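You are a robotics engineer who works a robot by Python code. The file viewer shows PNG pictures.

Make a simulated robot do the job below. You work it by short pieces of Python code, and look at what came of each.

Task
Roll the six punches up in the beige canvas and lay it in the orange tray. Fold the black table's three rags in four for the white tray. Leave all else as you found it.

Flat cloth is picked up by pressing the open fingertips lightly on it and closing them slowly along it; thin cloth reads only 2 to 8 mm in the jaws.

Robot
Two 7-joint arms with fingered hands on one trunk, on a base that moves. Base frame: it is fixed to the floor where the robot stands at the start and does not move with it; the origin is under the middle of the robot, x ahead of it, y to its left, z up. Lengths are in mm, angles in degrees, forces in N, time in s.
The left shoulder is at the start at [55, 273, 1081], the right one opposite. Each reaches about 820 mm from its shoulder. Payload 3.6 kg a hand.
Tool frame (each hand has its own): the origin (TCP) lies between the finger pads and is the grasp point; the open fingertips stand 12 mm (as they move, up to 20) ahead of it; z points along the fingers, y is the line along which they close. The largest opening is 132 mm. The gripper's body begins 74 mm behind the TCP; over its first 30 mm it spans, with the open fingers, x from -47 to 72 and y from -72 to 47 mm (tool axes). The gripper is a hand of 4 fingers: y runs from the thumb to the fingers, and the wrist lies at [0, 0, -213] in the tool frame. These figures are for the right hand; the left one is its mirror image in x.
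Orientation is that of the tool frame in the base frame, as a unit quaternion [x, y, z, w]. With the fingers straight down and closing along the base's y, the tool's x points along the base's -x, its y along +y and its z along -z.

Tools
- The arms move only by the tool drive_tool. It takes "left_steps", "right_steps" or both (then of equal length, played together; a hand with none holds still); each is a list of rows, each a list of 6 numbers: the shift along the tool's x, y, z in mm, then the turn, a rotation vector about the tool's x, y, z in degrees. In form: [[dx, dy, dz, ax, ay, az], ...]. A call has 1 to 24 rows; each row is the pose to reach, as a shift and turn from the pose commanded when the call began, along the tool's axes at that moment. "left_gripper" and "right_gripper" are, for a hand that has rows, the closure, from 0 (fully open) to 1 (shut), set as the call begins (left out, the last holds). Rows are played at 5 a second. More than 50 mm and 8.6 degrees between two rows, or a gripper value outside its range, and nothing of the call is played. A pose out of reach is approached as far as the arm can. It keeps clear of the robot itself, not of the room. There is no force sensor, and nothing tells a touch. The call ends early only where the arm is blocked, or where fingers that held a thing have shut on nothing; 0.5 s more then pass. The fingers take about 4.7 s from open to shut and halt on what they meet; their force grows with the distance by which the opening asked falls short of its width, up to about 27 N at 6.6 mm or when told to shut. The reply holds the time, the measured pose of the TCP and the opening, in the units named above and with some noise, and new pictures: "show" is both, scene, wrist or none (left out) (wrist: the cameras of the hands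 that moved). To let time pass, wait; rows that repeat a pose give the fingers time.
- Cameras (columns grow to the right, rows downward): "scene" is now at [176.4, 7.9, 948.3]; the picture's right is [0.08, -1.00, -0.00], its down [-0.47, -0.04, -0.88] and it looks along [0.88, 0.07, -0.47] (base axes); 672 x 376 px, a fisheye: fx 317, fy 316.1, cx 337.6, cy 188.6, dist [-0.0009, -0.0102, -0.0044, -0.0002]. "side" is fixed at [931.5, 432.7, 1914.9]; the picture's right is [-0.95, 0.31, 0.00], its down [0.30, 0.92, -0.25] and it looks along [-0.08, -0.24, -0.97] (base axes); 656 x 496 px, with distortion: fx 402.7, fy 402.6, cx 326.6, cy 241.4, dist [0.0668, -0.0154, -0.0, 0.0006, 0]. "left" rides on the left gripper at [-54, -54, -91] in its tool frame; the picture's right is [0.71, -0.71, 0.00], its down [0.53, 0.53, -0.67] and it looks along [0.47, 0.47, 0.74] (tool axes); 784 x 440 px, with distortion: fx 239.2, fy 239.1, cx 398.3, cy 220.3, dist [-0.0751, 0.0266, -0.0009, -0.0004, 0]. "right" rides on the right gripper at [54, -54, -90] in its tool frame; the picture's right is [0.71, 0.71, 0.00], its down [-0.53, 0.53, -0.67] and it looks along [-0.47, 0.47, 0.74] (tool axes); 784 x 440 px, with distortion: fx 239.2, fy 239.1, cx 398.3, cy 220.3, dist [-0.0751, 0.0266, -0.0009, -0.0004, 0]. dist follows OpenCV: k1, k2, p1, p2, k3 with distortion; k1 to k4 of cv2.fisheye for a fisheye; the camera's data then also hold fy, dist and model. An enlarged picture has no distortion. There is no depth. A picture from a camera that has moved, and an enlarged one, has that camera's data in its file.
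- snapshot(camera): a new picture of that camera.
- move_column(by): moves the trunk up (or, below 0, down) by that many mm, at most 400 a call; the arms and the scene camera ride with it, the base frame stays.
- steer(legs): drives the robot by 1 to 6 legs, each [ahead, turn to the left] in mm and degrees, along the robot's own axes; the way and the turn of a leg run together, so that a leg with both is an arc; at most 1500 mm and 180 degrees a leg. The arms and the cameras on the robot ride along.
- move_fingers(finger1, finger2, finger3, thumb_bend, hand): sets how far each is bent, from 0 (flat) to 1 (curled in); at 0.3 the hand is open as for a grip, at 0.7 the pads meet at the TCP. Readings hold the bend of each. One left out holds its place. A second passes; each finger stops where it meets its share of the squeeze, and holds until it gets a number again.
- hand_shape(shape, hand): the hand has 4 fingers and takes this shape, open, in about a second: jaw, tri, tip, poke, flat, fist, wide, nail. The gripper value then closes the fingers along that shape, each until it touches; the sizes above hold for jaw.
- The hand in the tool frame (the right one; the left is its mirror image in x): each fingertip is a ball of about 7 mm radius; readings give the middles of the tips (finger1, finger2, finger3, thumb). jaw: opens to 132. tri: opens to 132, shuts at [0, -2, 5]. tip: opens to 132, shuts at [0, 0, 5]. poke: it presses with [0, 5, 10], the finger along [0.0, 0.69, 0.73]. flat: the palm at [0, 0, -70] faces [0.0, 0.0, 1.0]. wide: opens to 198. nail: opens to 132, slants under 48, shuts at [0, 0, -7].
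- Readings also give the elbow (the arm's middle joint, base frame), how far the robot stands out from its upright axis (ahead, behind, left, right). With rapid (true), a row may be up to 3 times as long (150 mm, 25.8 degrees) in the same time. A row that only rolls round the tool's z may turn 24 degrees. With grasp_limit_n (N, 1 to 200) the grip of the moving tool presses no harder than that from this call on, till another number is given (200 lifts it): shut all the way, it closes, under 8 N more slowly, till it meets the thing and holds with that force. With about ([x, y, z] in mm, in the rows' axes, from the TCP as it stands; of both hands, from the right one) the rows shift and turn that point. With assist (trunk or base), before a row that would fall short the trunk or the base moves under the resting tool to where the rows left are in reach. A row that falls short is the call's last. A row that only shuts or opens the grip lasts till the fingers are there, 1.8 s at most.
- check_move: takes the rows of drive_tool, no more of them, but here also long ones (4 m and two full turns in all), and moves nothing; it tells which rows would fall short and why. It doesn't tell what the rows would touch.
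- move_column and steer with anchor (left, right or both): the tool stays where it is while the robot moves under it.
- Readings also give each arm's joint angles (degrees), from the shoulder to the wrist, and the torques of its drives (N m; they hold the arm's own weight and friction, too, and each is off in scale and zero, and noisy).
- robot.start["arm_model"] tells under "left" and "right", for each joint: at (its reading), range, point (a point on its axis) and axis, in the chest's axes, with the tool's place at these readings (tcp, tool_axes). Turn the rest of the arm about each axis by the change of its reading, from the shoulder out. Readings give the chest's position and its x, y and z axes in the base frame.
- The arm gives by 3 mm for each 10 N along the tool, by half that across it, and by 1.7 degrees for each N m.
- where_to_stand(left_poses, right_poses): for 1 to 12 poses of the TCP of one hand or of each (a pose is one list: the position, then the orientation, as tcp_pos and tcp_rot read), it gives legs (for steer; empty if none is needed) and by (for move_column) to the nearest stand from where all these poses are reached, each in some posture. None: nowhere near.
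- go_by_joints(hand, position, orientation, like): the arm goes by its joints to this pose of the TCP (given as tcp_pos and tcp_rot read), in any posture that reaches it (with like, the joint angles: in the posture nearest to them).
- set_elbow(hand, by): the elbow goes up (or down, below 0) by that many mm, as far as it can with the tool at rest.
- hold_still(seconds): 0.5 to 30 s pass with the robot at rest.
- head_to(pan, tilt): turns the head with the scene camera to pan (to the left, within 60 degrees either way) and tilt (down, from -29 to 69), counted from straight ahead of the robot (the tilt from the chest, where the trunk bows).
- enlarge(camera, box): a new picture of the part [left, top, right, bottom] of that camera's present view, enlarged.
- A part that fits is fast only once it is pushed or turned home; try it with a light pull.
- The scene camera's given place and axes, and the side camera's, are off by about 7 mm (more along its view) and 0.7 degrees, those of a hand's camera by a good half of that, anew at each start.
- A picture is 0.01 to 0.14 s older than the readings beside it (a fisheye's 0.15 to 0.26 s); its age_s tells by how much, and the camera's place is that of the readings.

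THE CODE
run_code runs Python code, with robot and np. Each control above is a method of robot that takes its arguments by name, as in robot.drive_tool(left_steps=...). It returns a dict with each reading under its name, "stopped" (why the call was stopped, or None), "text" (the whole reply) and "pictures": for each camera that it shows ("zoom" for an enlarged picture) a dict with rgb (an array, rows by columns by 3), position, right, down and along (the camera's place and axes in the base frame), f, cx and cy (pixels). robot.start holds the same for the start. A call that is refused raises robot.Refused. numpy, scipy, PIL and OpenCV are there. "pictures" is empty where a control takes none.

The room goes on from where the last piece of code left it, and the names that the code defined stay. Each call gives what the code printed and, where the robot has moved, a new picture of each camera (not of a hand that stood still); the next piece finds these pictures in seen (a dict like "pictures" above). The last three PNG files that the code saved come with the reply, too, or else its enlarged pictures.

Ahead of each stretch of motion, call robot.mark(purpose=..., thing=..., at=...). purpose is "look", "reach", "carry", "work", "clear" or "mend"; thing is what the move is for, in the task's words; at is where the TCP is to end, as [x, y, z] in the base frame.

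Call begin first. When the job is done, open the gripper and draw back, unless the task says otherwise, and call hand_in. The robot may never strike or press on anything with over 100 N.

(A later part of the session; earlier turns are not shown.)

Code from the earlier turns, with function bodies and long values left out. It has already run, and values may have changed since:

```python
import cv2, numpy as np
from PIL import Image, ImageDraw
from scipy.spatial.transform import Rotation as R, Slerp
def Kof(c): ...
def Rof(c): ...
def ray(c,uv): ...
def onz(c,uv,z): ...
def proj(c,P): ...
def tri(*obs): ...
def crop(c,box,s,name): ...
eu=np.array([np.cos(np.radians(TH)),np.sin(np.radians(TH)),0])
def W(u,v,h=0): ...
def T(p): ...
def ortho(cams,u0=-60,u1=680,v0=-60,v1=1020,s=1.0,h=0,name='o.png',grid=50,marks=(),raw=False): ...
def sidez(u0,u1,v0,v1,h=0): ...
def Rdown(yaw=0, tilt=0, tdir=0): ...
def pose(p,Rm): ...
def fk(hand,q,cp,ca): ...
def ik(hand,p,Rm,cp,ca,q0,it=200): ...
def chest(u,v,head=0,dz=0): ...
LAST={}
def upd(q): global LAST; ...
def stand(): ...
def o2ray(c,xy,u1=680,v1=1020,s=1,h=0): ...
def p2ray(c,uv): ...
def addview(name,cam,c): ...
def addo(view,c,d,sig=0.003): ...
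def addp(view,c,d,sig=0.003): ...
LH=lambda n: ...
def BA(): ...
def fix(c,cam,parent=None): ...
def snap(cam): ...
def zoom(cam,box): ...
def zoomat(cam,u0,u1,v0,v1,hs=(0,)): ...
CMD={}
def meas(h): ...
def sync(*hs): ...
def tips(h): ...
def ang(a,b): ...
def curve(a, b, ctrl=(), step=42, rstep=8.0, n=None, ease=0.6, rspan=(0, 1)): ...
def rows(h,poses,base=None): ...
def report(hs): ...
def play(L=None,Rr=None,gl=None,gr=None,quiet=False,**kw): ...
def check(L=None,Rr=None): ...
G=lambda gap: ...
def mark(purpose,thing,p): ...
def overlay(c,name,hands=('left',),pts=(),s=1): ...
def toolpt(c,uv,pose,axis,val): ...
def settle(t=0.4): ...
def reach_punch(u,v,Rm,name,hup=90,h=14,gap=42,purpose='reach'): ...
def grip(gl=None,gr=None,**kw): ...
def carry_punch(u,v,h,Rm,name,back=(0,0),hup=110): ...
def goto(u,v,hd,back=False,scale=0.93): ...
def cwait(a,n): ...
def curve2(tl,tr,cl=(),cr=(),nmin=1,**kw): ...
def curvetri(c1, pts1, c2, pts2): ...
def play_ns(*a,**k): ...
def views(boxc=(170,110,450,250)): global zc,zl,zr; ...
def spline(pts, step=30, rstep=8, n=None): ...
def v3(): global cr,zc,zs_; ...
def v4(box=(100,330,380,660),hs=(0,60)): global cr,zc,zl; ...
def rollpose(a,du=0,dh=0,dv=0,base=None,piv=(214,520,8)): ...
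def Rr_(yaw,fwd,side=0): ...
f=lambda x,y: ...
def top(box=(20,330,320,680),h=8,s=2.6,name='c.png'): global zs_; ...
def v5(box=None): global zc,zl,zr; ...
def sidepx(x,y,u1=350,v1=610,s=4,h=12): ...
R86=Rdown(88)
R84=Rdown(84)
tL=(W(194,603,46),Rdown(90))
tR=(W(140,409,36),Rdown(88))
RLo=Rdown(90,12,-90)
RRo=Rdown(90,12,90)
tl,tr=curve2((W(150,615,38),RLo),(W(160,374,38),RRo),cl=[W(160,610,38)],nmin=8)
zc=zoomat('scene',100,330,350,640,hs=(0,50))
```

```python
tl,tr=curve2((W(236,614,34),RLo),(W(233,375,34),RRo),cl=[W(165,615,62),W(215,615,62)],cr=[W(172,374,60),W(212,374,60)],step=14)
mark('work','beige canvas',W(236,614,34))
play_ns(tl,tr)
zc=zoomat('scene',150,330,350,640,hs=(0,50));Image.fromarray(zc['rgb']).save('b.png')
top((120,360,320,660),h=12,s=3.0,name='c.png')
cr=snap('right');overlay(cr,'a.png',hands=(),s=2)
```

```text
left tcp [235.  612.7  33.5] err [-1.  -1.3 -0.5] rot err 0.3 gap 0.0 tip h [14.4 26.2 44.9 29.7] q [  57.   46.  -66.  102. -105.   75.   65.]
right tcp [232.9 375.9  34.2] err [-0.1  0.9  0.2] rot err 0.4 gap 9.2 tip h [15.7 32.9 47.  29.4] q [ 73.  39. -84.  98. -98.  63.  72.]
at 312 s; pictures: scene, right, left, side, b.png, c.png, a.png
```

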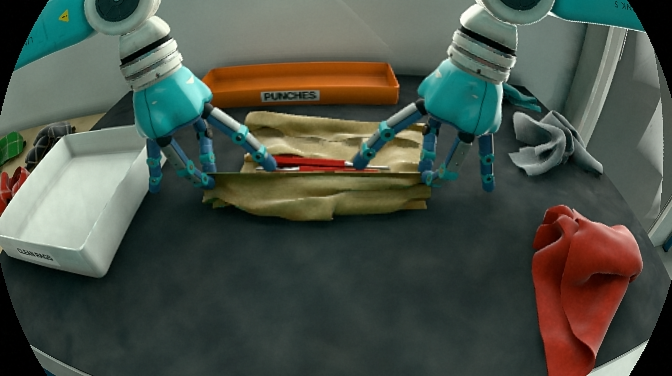

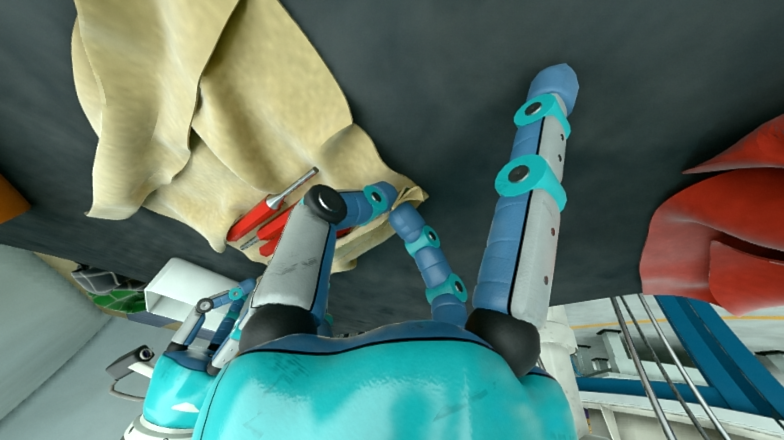

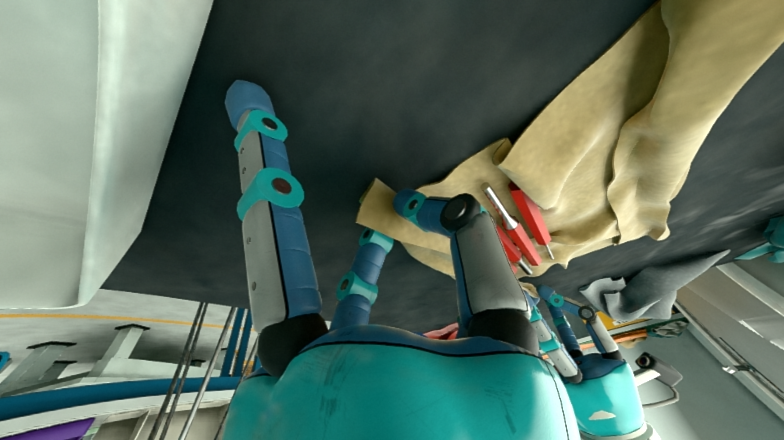

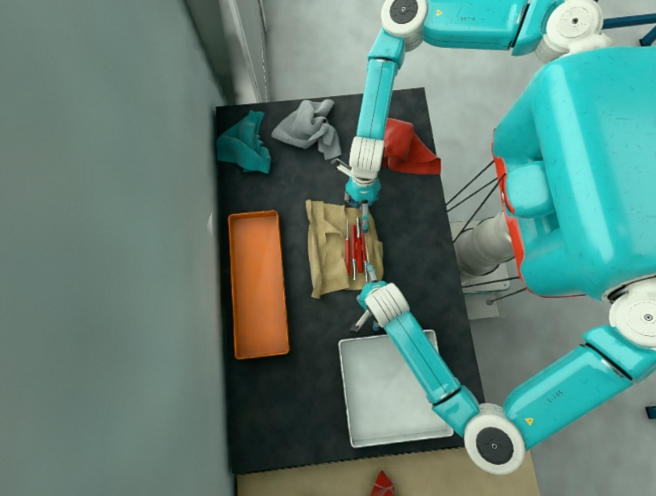

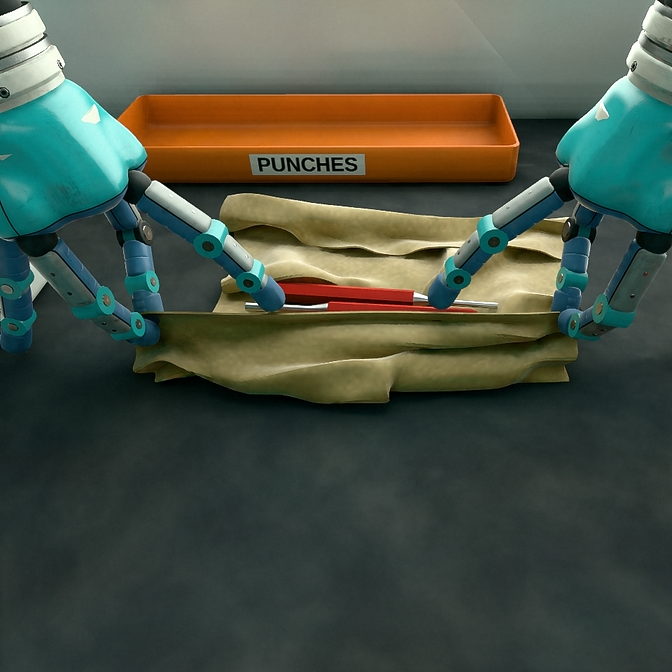

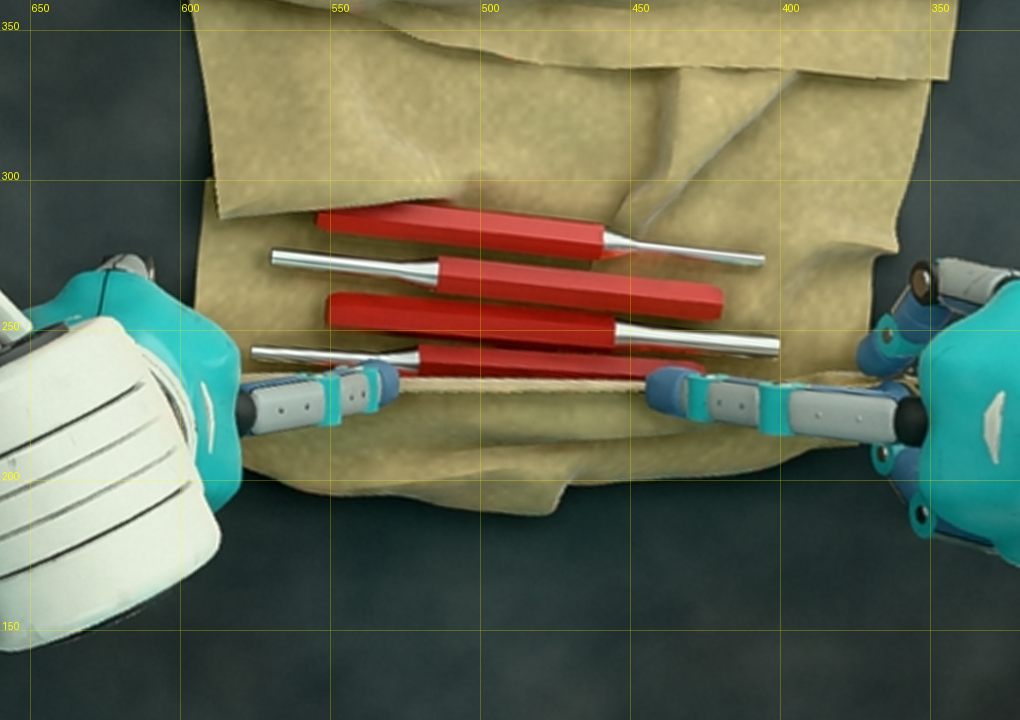

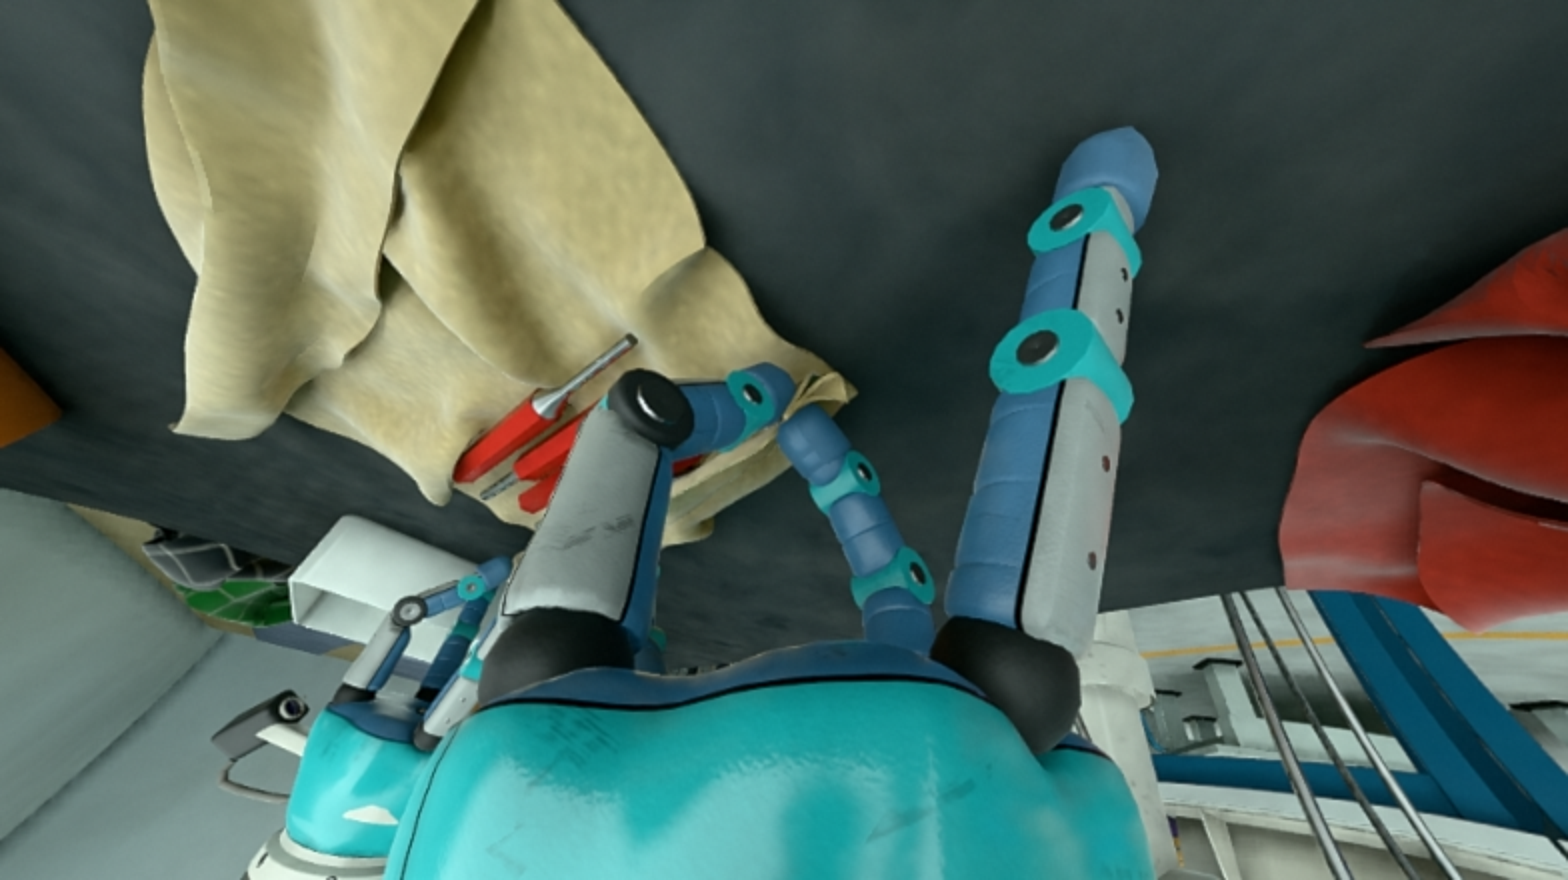

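```python
tl,tr=curve2((W(246,614,34),RLo),(W(244,375,34),RRo),nmin=3)
play_ns(tl,tr)
mark('clear','beige canvas',W(285,614,40))
tl,tr=curve2((W(283,614,40),RLo),(W(281,375,40),RRo),nmin=6)
play_ns(tl,tr,gl=G(22),gr=G(28))
tL=(W(350,598,85),Rdown(90,8,0));tR=(W(340,362,85),Rdown(90,8,0))
tl,tr=curve2(tL,tR,cl=[W(305,612,80)],cr=[W(303,372,80)],step=20)
mark('reach','beige canvas far corners',tL[0])
play_ns(tl,tr,gl=G(48),gr=G(48))
zc=zoomat('scene',170,400,340,630,hs=(0,30));Image.fromarray(zc['rgb']).save('c.png')
zl=zoom('left',[220,0,620,290]);overlay(zl,'a.png',hands=())
zr=zoom('right',[180,0,580,290]);overlay(zr,'b.png',hands=())
```

```text
left tcp [245.9 613.8  33.6] err [-0.1 -0.2 -0.4] rot err 0.3 gap 0.0 tip h [14.6 26.3 44.9 29.8] q [  58.   45.  -66.  100. -104.   75.   63.]
right tcp [243.4 376.3  34.5] err [-0.6  1.3  0.5] rot err 0.4 gap 9.2 tip h [16.1 33.2 47.2 29.7] q [ 73.  38. -83.  95. -97.  63.  70.]
left tcp [282.5 614.2  39.6] err [-0.5  0.2 -0.4] rot err 0.4 gap 22.8 tip h [25.3 35.5 68.8 34.5] q [  60.   42.  -65.   90. -102.   76.   57.]
right tcp [281.1 375.   40.8] err [0.1 0.  0.8] rot err 0.3 gap 27.6 tip h [28.5 36.3 69.6 36.1] q [ 74.  36. -82.  85. -93.  65.  62.]
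left tcp [349.4 598.8  85.1] err [-0.6  0.8  0.1] rot err 0.5 gap 47.6 tip h [89.2 75.6 94.6 84.2] q [  72.   34.  -69.   78. -108.   83.   58.]
right tcp [340.2 361.8  85.3] err [ 0.2 -0.2  0.3] rot err 0.1 gap 47.2 tip h [93.3 76.7 94.2 84.8] q [ 84.  31. -86.  76. -96.  72.  63.]
at 316 s; pictures: scene, right, left, side, c.png, a.png, b.png
```

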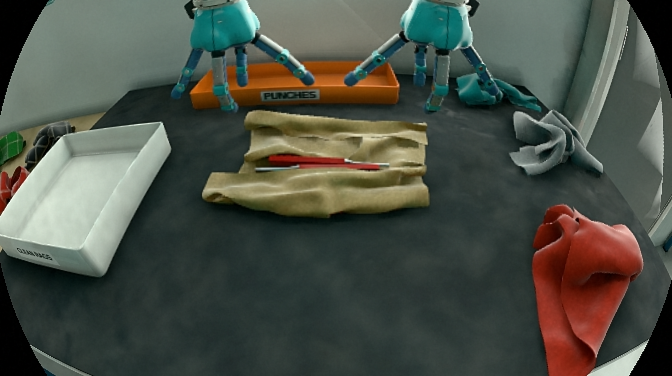

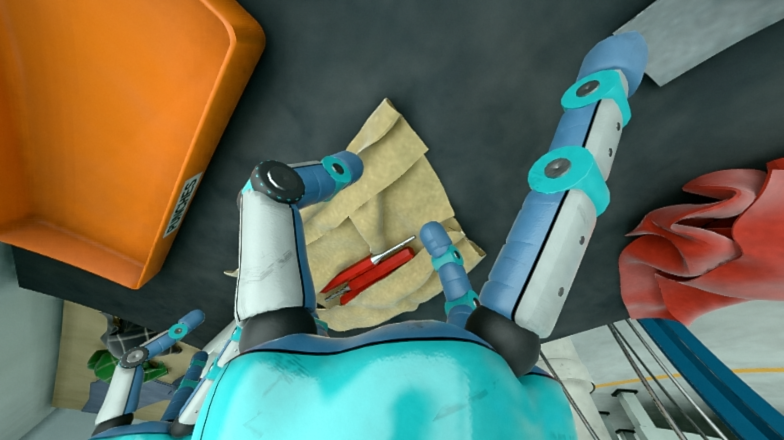

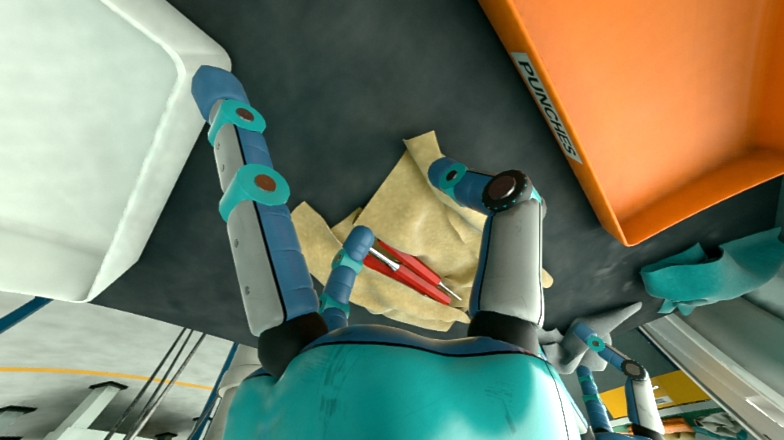

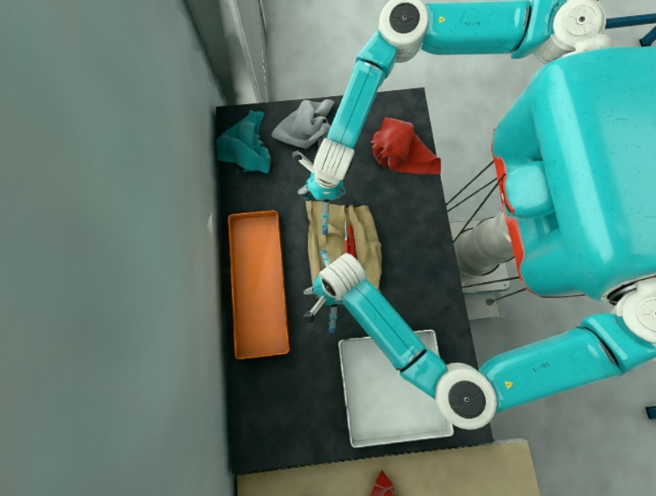

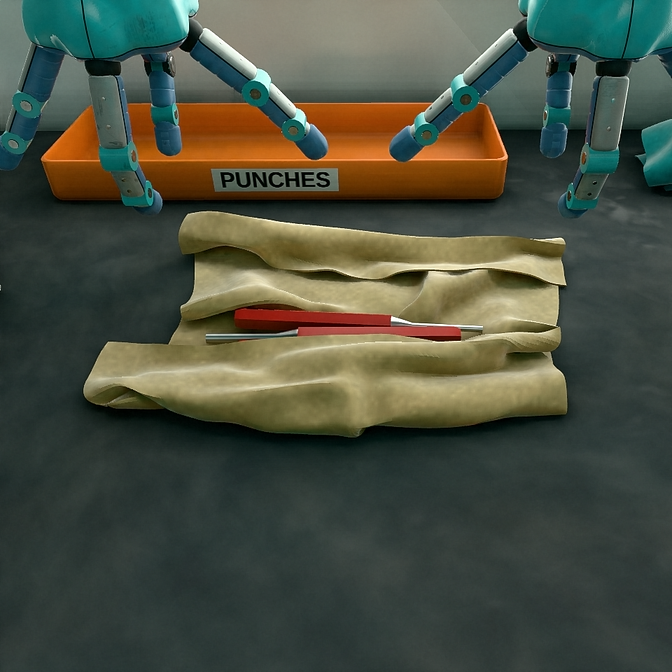

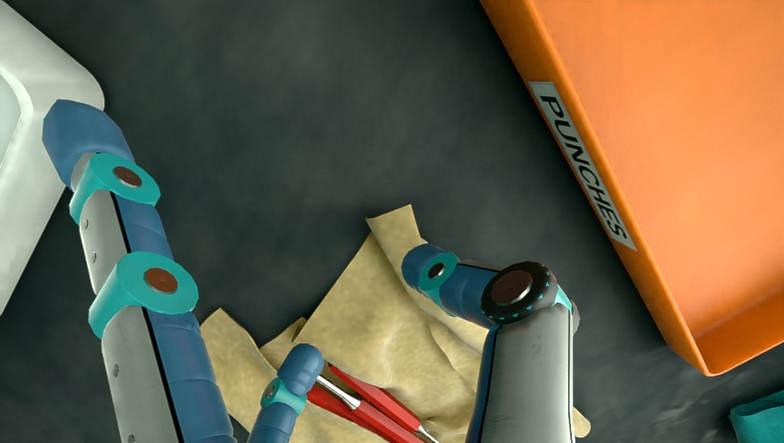

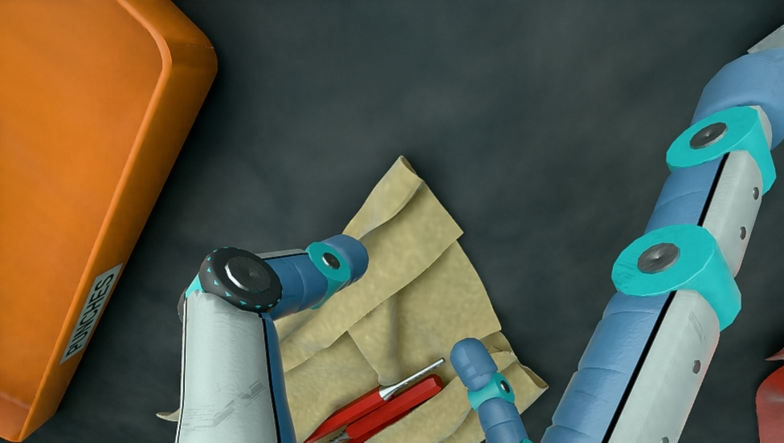

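```python
zl=zoom('left',[385,115,465,190]);zr=zoom('right',[340,85,445,190])
a=ortho(zl,310,410,550,630,6,15,'t1.png',grid=10);b=ortho(zr,310,410,330,410,6,8,'t2.png',grid=10)
im=Image.new('RGB',(970,600));im.paste(Image.open('t1.png'),(0,0));im.paste(Image.open('t2.png'),(490,0));im.save('a.png')
Image.fromarray(zl['rgb']).save('b.png')
zc=zoomat('scene',330,400,540,620,hs=(0,30));Image.fromarray(zc['rgb']).save('c.png')
```

```text
at 316 s; pictures: a.png, b.png, c.png
```

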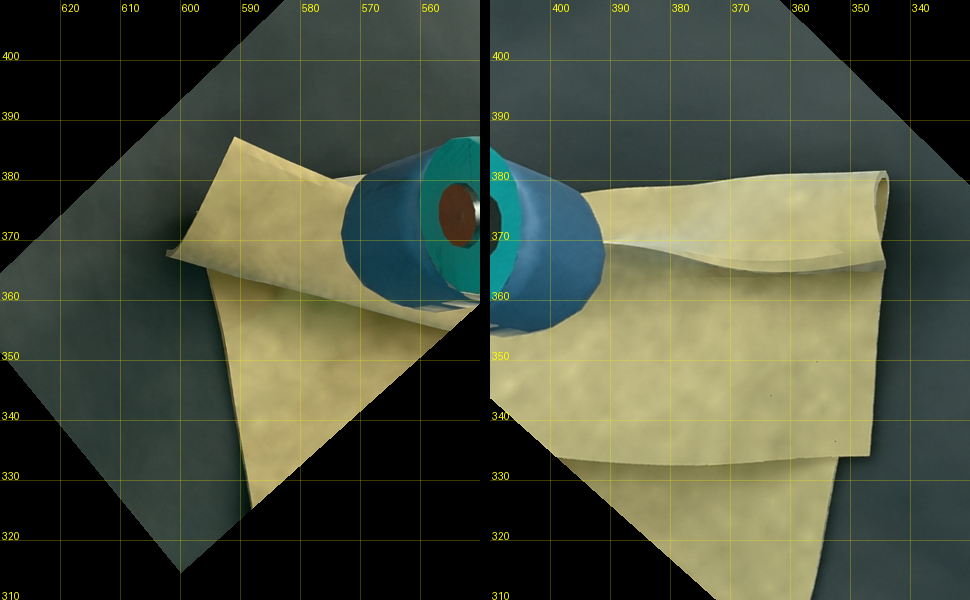

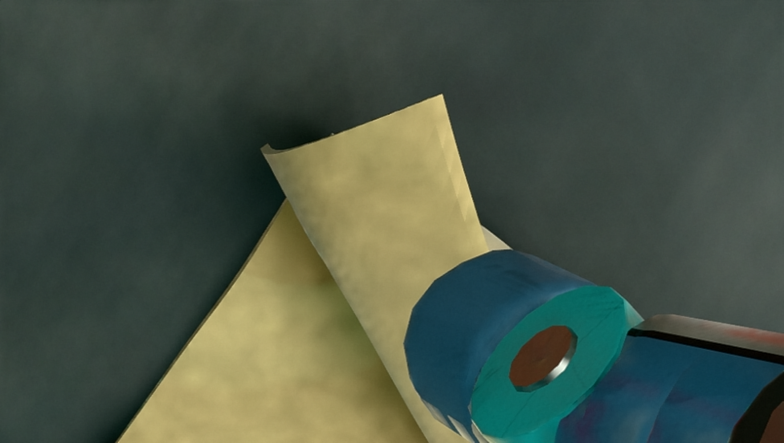

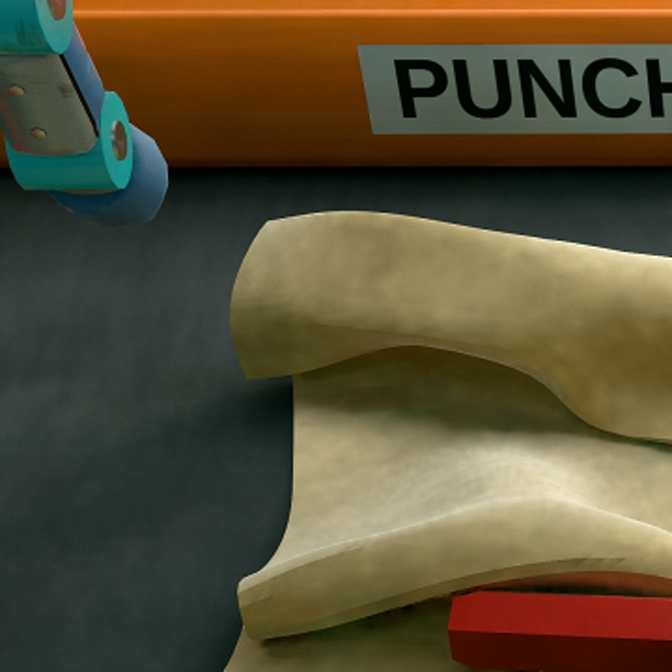

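```python
R8=Rdown(90,8,0)
tl,tr=curve2((W(375,584,20),R8),(W(349,364,18.5),R8),cl=[W(374,585,60)],cr=[W(349,364,60)],nmin=8)
play_ns(tl,tr,gl=G(34),gr=G(40))
tl,tr=curve2((W(378,584,18),R8),(W(365,364,14.5),R8),nmin=5)
play_ns(tl+[tl[-1]]*4,tr+[tr[-1]]*4,gl=1,gr=1)
tl,tr=curve2((W(378,590,55),R8),(W(365,362,55),R8),nmin=7)
mark('work','beige canvas',W(378,590,55))
play_ns(tl,tr)
v5((170,400,340,630))
```

```text
left tcp [374.3 584.6  20.6] err [-0.7  0.6  0.6] rot err 0.3 gap 34.4 tip h [26.4 12.7 31.2 19.1] q [  70.   25.  -71.   62. -110.   75.   52.]
right tcp [348.5 363.5  19.9] err [-0.5 -0.5  1.4] rot err 0.2 gap 40.8 tip h [27.6 11.4 27.7 18.8] q [  78.   25.  -88.   67. -100.   67.   60.]
left tcp [377.4 583.9  18.3] err [-0.6 -0.1  0.3] rot err 0.3 gap 1.2 tip h [17.9 12.7 19.2 12.8] q [  70.   24.  -71.   60. -110.   75.   51.]
right tcp [364.6 363.9  16.1] err [-0.4 -0.1  1.6] rot err 0.3 gap 17.2 tip h [18.  11.7 18.7 17. ] q [ 78.  23. -87.  61. -98.  66.  56.]
left tcp [377.1 590.2  55. ] err [-0.9  0.2  0. ] rot err 0.4 gap 1.2 tip h [51.  49.4 51.2 49.5] q [  72.   28.  -70.   66. -109.   79.   52.]
right tcp [365.  362.1  55.9] err [-0.   0.1  0.9] rot err 0.2 gap 14.0 tip h [55.1 50.1 56.8 55.7] q [ 82.  26. -86.  66. -97.  70.  57.]
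at 323 s; pictures: scene, right, left, side, a.png, b.png, c.png
```

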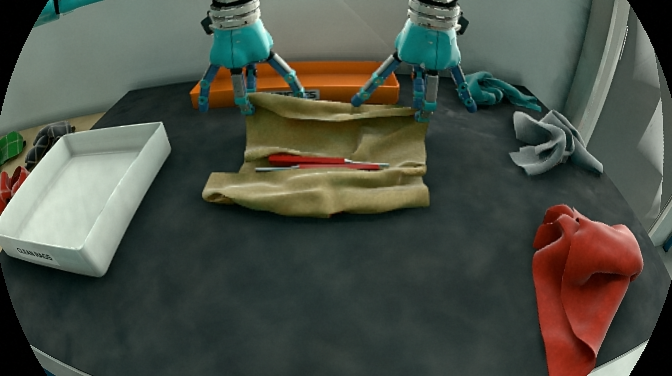

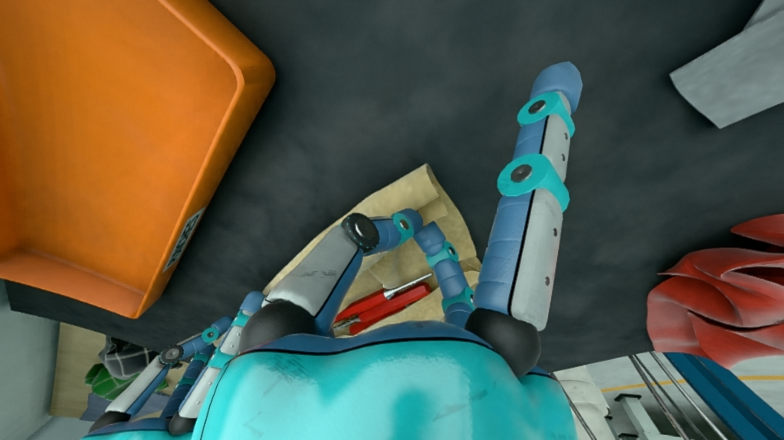

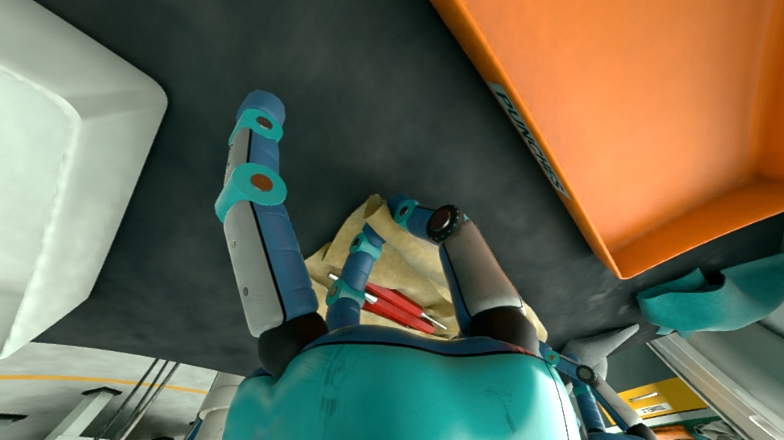

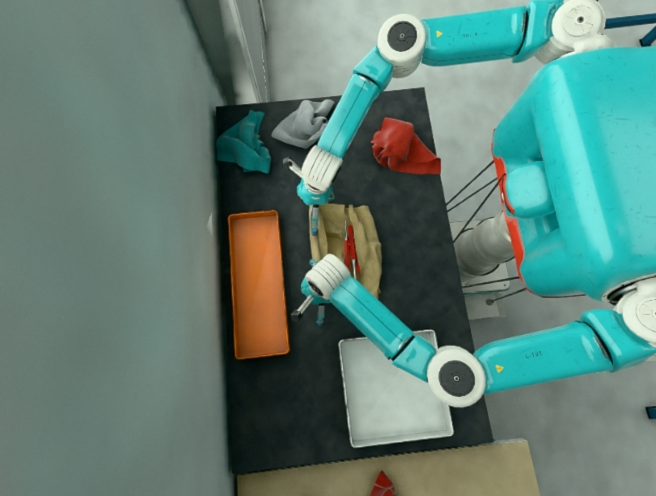

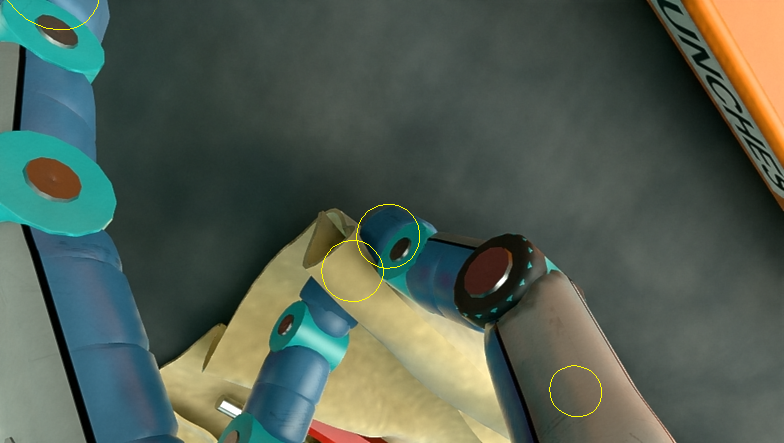

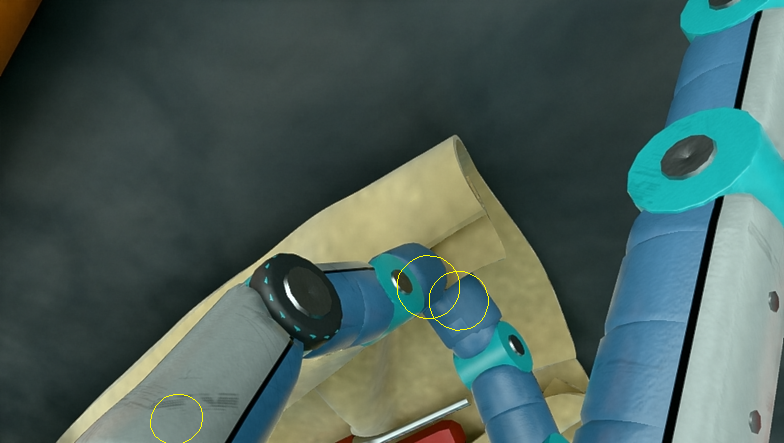

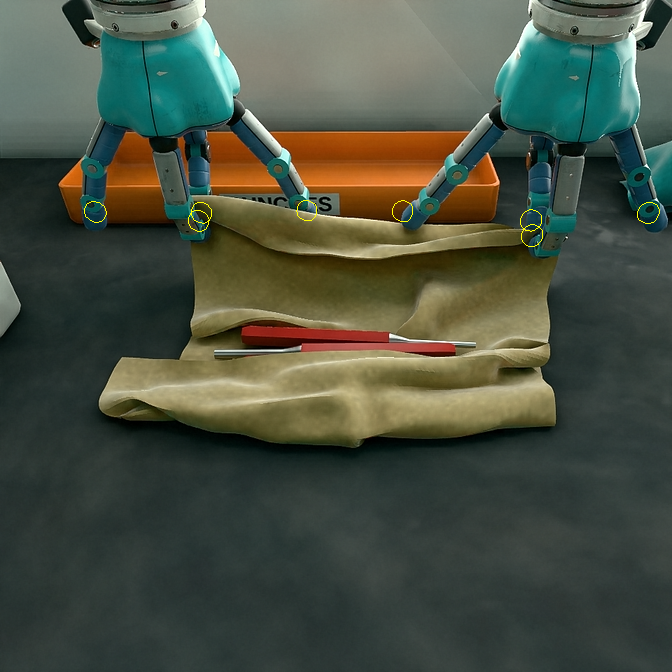

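```python
wl=[CMD['left'],(W(352,604,116),Rdown(90,5,-60)),(W(288,609,136),RLo),(W(224,609,116),RLo),(W(180,609,72),RLo),(W(154,609,36),RLo)]
wr=[CMD['right'],(W(358,366,138),Rdown(90,5,60)),(W(286,369,164),RRo),(W(208,370,140),RRo),(W(154,370,84),RRo),(W(122,370,36),RRo)]
tr=spline(wr,step=22);tl=spline(wl,n=len(tr))
print(len(tl));check(tl,tr)
mark('work','beige canvas',wl[-1][0])
k=len(tl)//2
play_ns(tl[:k],tr[:k])
print(LAST['left_joint torques'],LAST['right_joint torques'])
zc=zoomat('scene',170,400,340,630,hs=(0,170));Image.fromarray(zc['rgb']).save('c.png')
```

```text
20
every row is in reach
left fingertips at the last pose, as now bent (base frame): [[710.0, 443.0, 862.0], [684.0, 374.0, 878.0], [680.0, 300.0, 894.0], [696.0, 371.0, 877.0]]
right fingertips at the last pose, as now bent (base frame): [[598.0, 65.0, 864.0], [592.0, 151.0, 879.0], [632.0, 227.0, 901.0], [603.0, 147.0, 883.0]]
left tcp [269.1 609.1 133.6] err [ 0.1  0.1 -0. ] rot err 0.1 gap 1.2 tip h [114.1 129.6 145.3 127.9] q [ 67.  47. -60.  99. -95.  84.  63.]
right tcp [257.9 369.  159.9] err [ 0.  -0.5 -0.1] rot err 0.4 gap 13.6 tip h [142.2 157.3 178.2 161.2] q [ 83.  44. -76.  98. -85.  74.  69.]
[17.1, 6.36, 6.16, 0.2, -0.42, 0.31, 0.15] [14.06, 4.75, 5.04, -1.15, 0.15, 0.17, 0.1]
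at 326 s; pictures: scene, right, left, side, c.png
```

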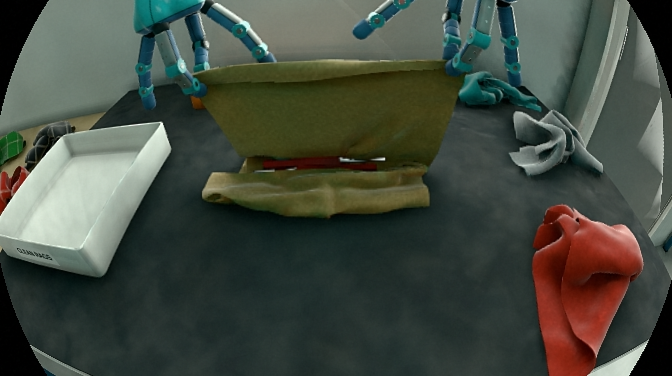

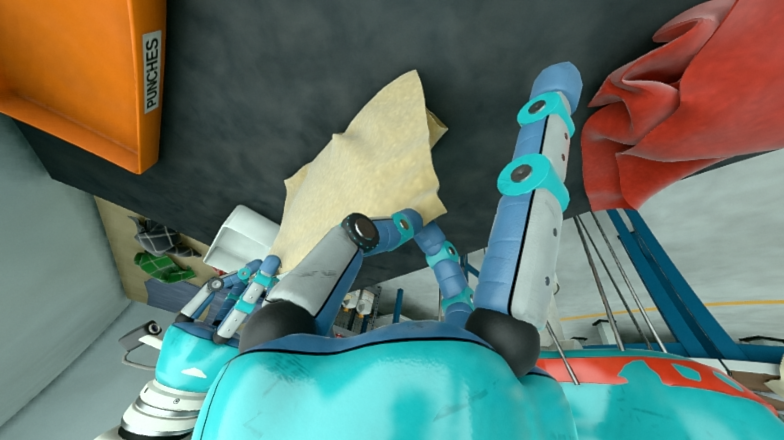

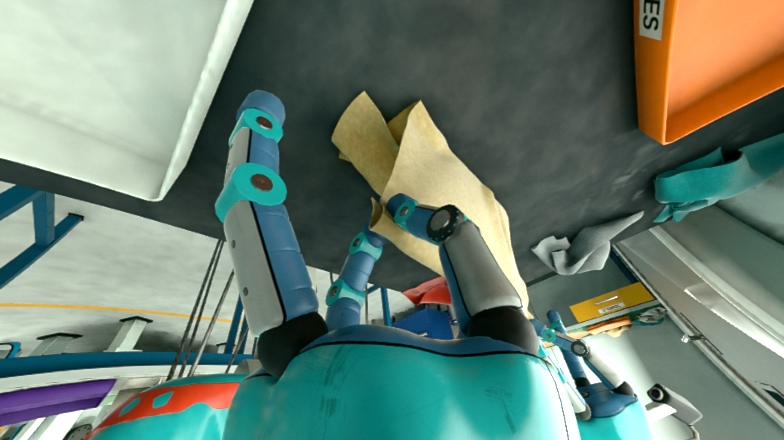

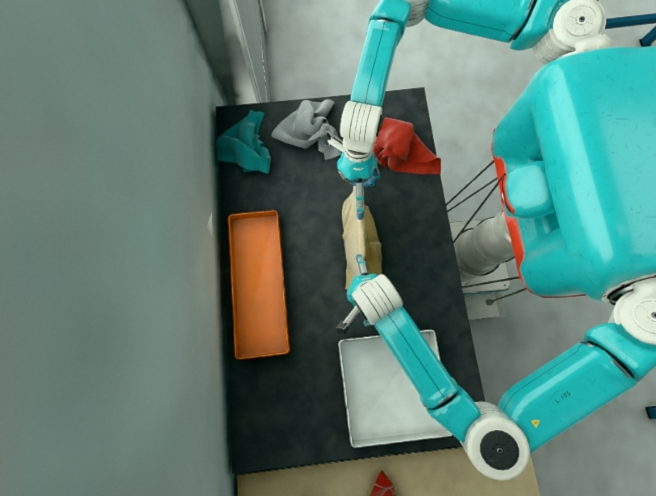

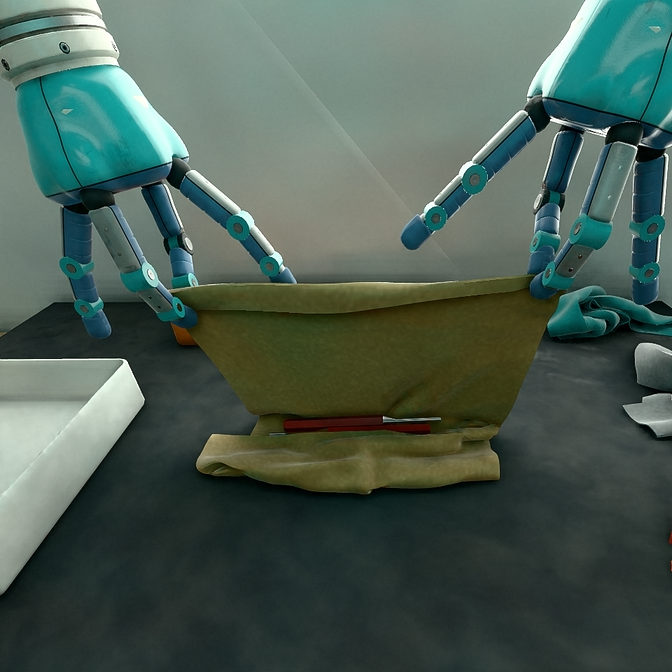

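```python
play_ns(tl[k:],tr[k:])
print(LAST['left_joint torques'],LAST['right_joint torques'])
zc=zoomat('scene',100,310,340,640,hs=(0,50));Image.fromarray(zc['rgb']).save('b.png')
top((80,330,320,660),h=15,s=3.0,name='c.png')
```

```text
left tcp [153.9 608.4  36.1] err [-0.1 -0.6  0.1] rot err 0.1 gap 1.2 tip h [16.6 32.1 47.8 30.4] q [  53.   50.  -67.  121. -111.   77.   78.]
right tcp [121.9 370.9  36.6] err [-0.1  0.9  0.6] rot err 0.3 gap 13.6 tip h [18.6 34.  55.2 37.9] q [  71.   44.  -87.  122. -111.   65.   95.]
[13.81, 5.69, 6.0, 1.47, -0.08, 0.04, 0.03] [11.61, 3.97, 4.09, 0.99, 0.17, -0.08, 0.17]
at 328 s; pictures: scene, right, left, side, b.png, c.png
```

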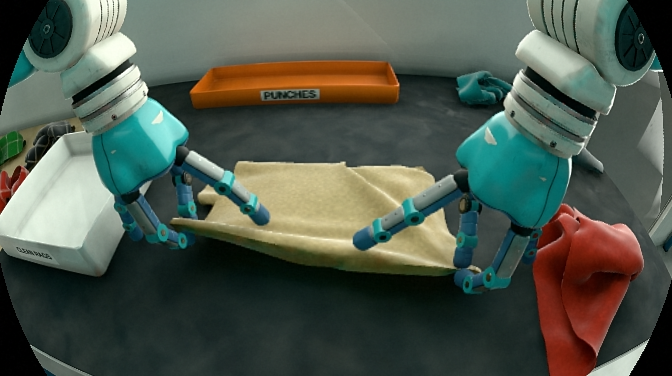

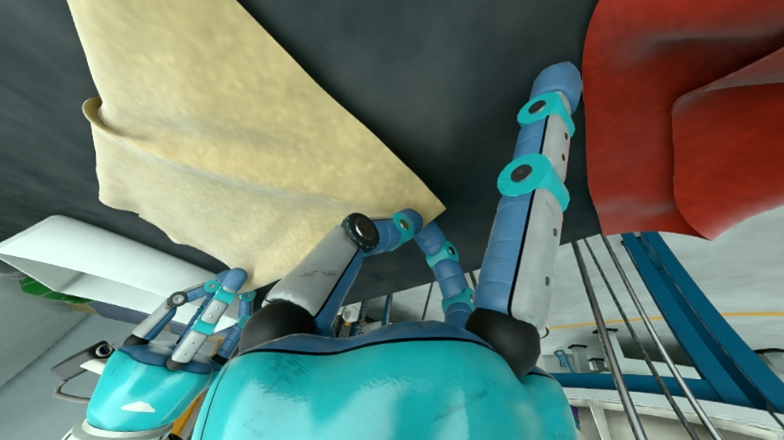

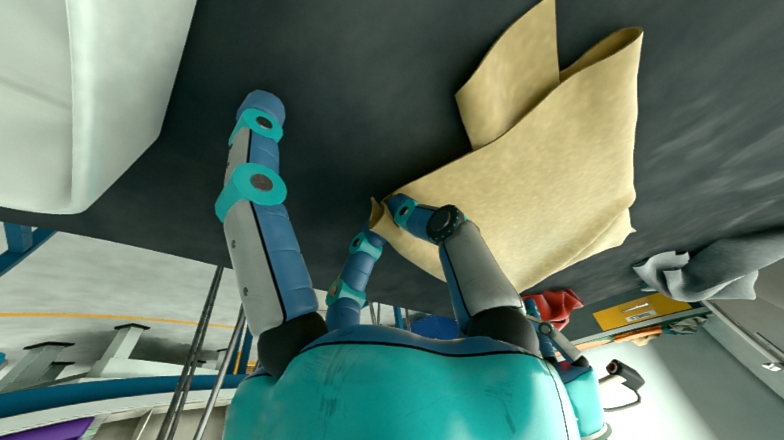

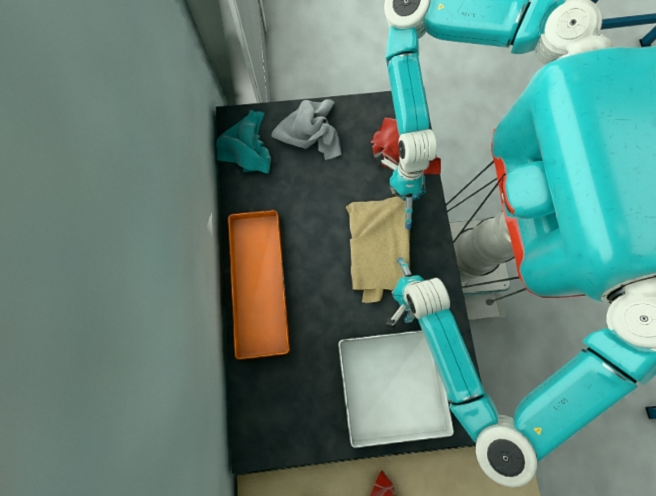

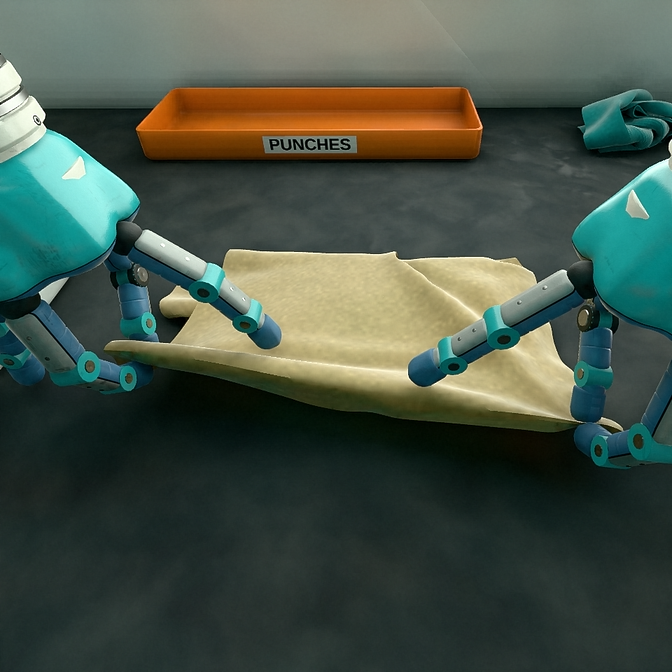

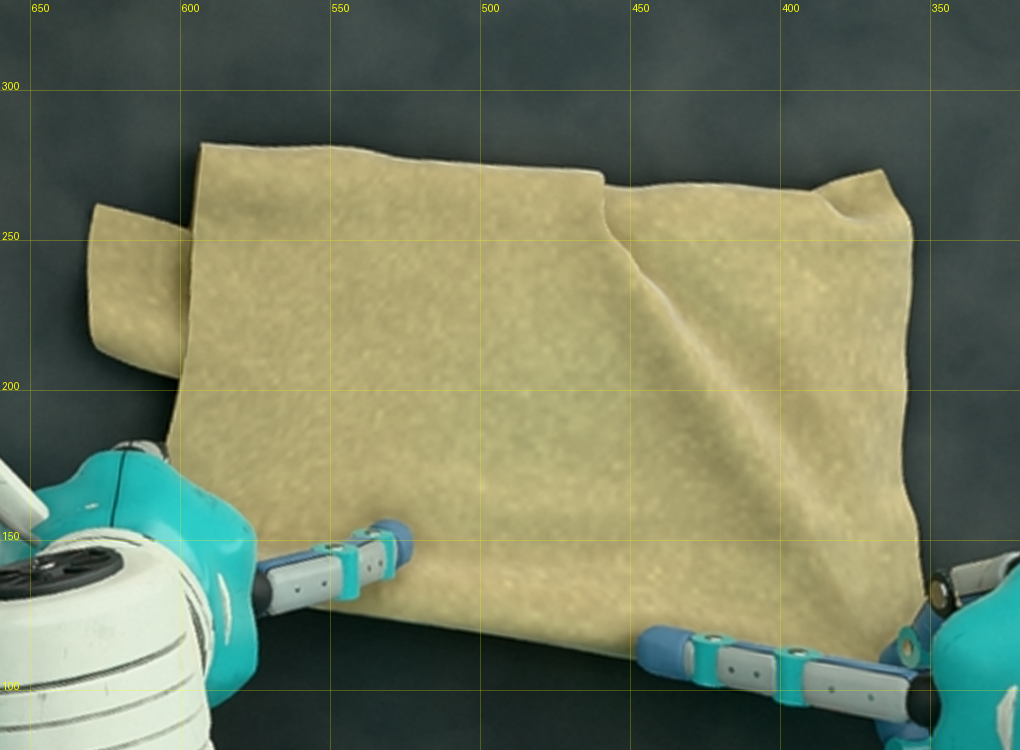

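```python
tl,tr=curve2((W(170,606,40),RLo),(W(150,372,46),RRo),nmin=4)
play_ns(tl,tr)
mark('reach','beige canvas hem',W(150,490,25))
play_ns([CMD['left']]*3+[(W(168,606,44),RLo)],gl=G(30))
RL120=R.from_rotvec(np.radians(-10)*-eu)*Rdown(118)
RL120=Rdown(118,10,-90)
tl=curve(CMD['left'],(W(148,495,78),RL120),ctrl=[W(166,606,105),W(150,530,105)],step=26)
check(tl)
play_ns(tl,gl=G(36))
zl=zoom('left',[260,90,560,300]);overlay(zl,'a.png',hands=('left',))
zc=zoomat('scene',110,290,360,620,hs=(0,60));overlay(zc,'b.png',hands=('left',))
cr=snap('right');overlay(cr,'c.png',hands=(),s=2)
```

```text
left tcp [169.6 606.2  40.2] err [-0.4  0.2  0.2] rot err 0.2 gap 1.2 tip h [20.6 36.2 52.  34.5] q [  54.   49.  -66.  117. -110.   77.   76.]
right tcp [150.5 371.7  46.4] err [ 0.5 -0.3  0.4] rot err 0.4 gap 14.0 tip h [28.4 43.7 65.  47.7] q [  73.   44.  -86.  117. -106.   64.   89.]
left tcp [167.3 606.   44. ] err [-0.7  0.   0. ] rot err 0.2 gap 32.0 tip h [32.4 39.8 73.5 39.3] q [  54.   49.  -66.  118. -110.   77.   77.]
every row is in reach
left fingertips at the last pose, as now bent (base frame): [[639.0, 354.0, 918.0], [644.0, 255.0, 921.0], [693.0, 173.0, 948.0], [687.0, 267.0, 917.0]]
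left tcp [147.6 494.2  77.7] err [-0.4 -0.8 -0.3] rot err 0.2 gap 37.2 tip h [ 71.5  74.6 102.   70.4] q [  62.   29.  -66.  113. -112.   88.  119.]
at 333 s; pictures: scene, right, left, side, a.png, b.png, c.png
```

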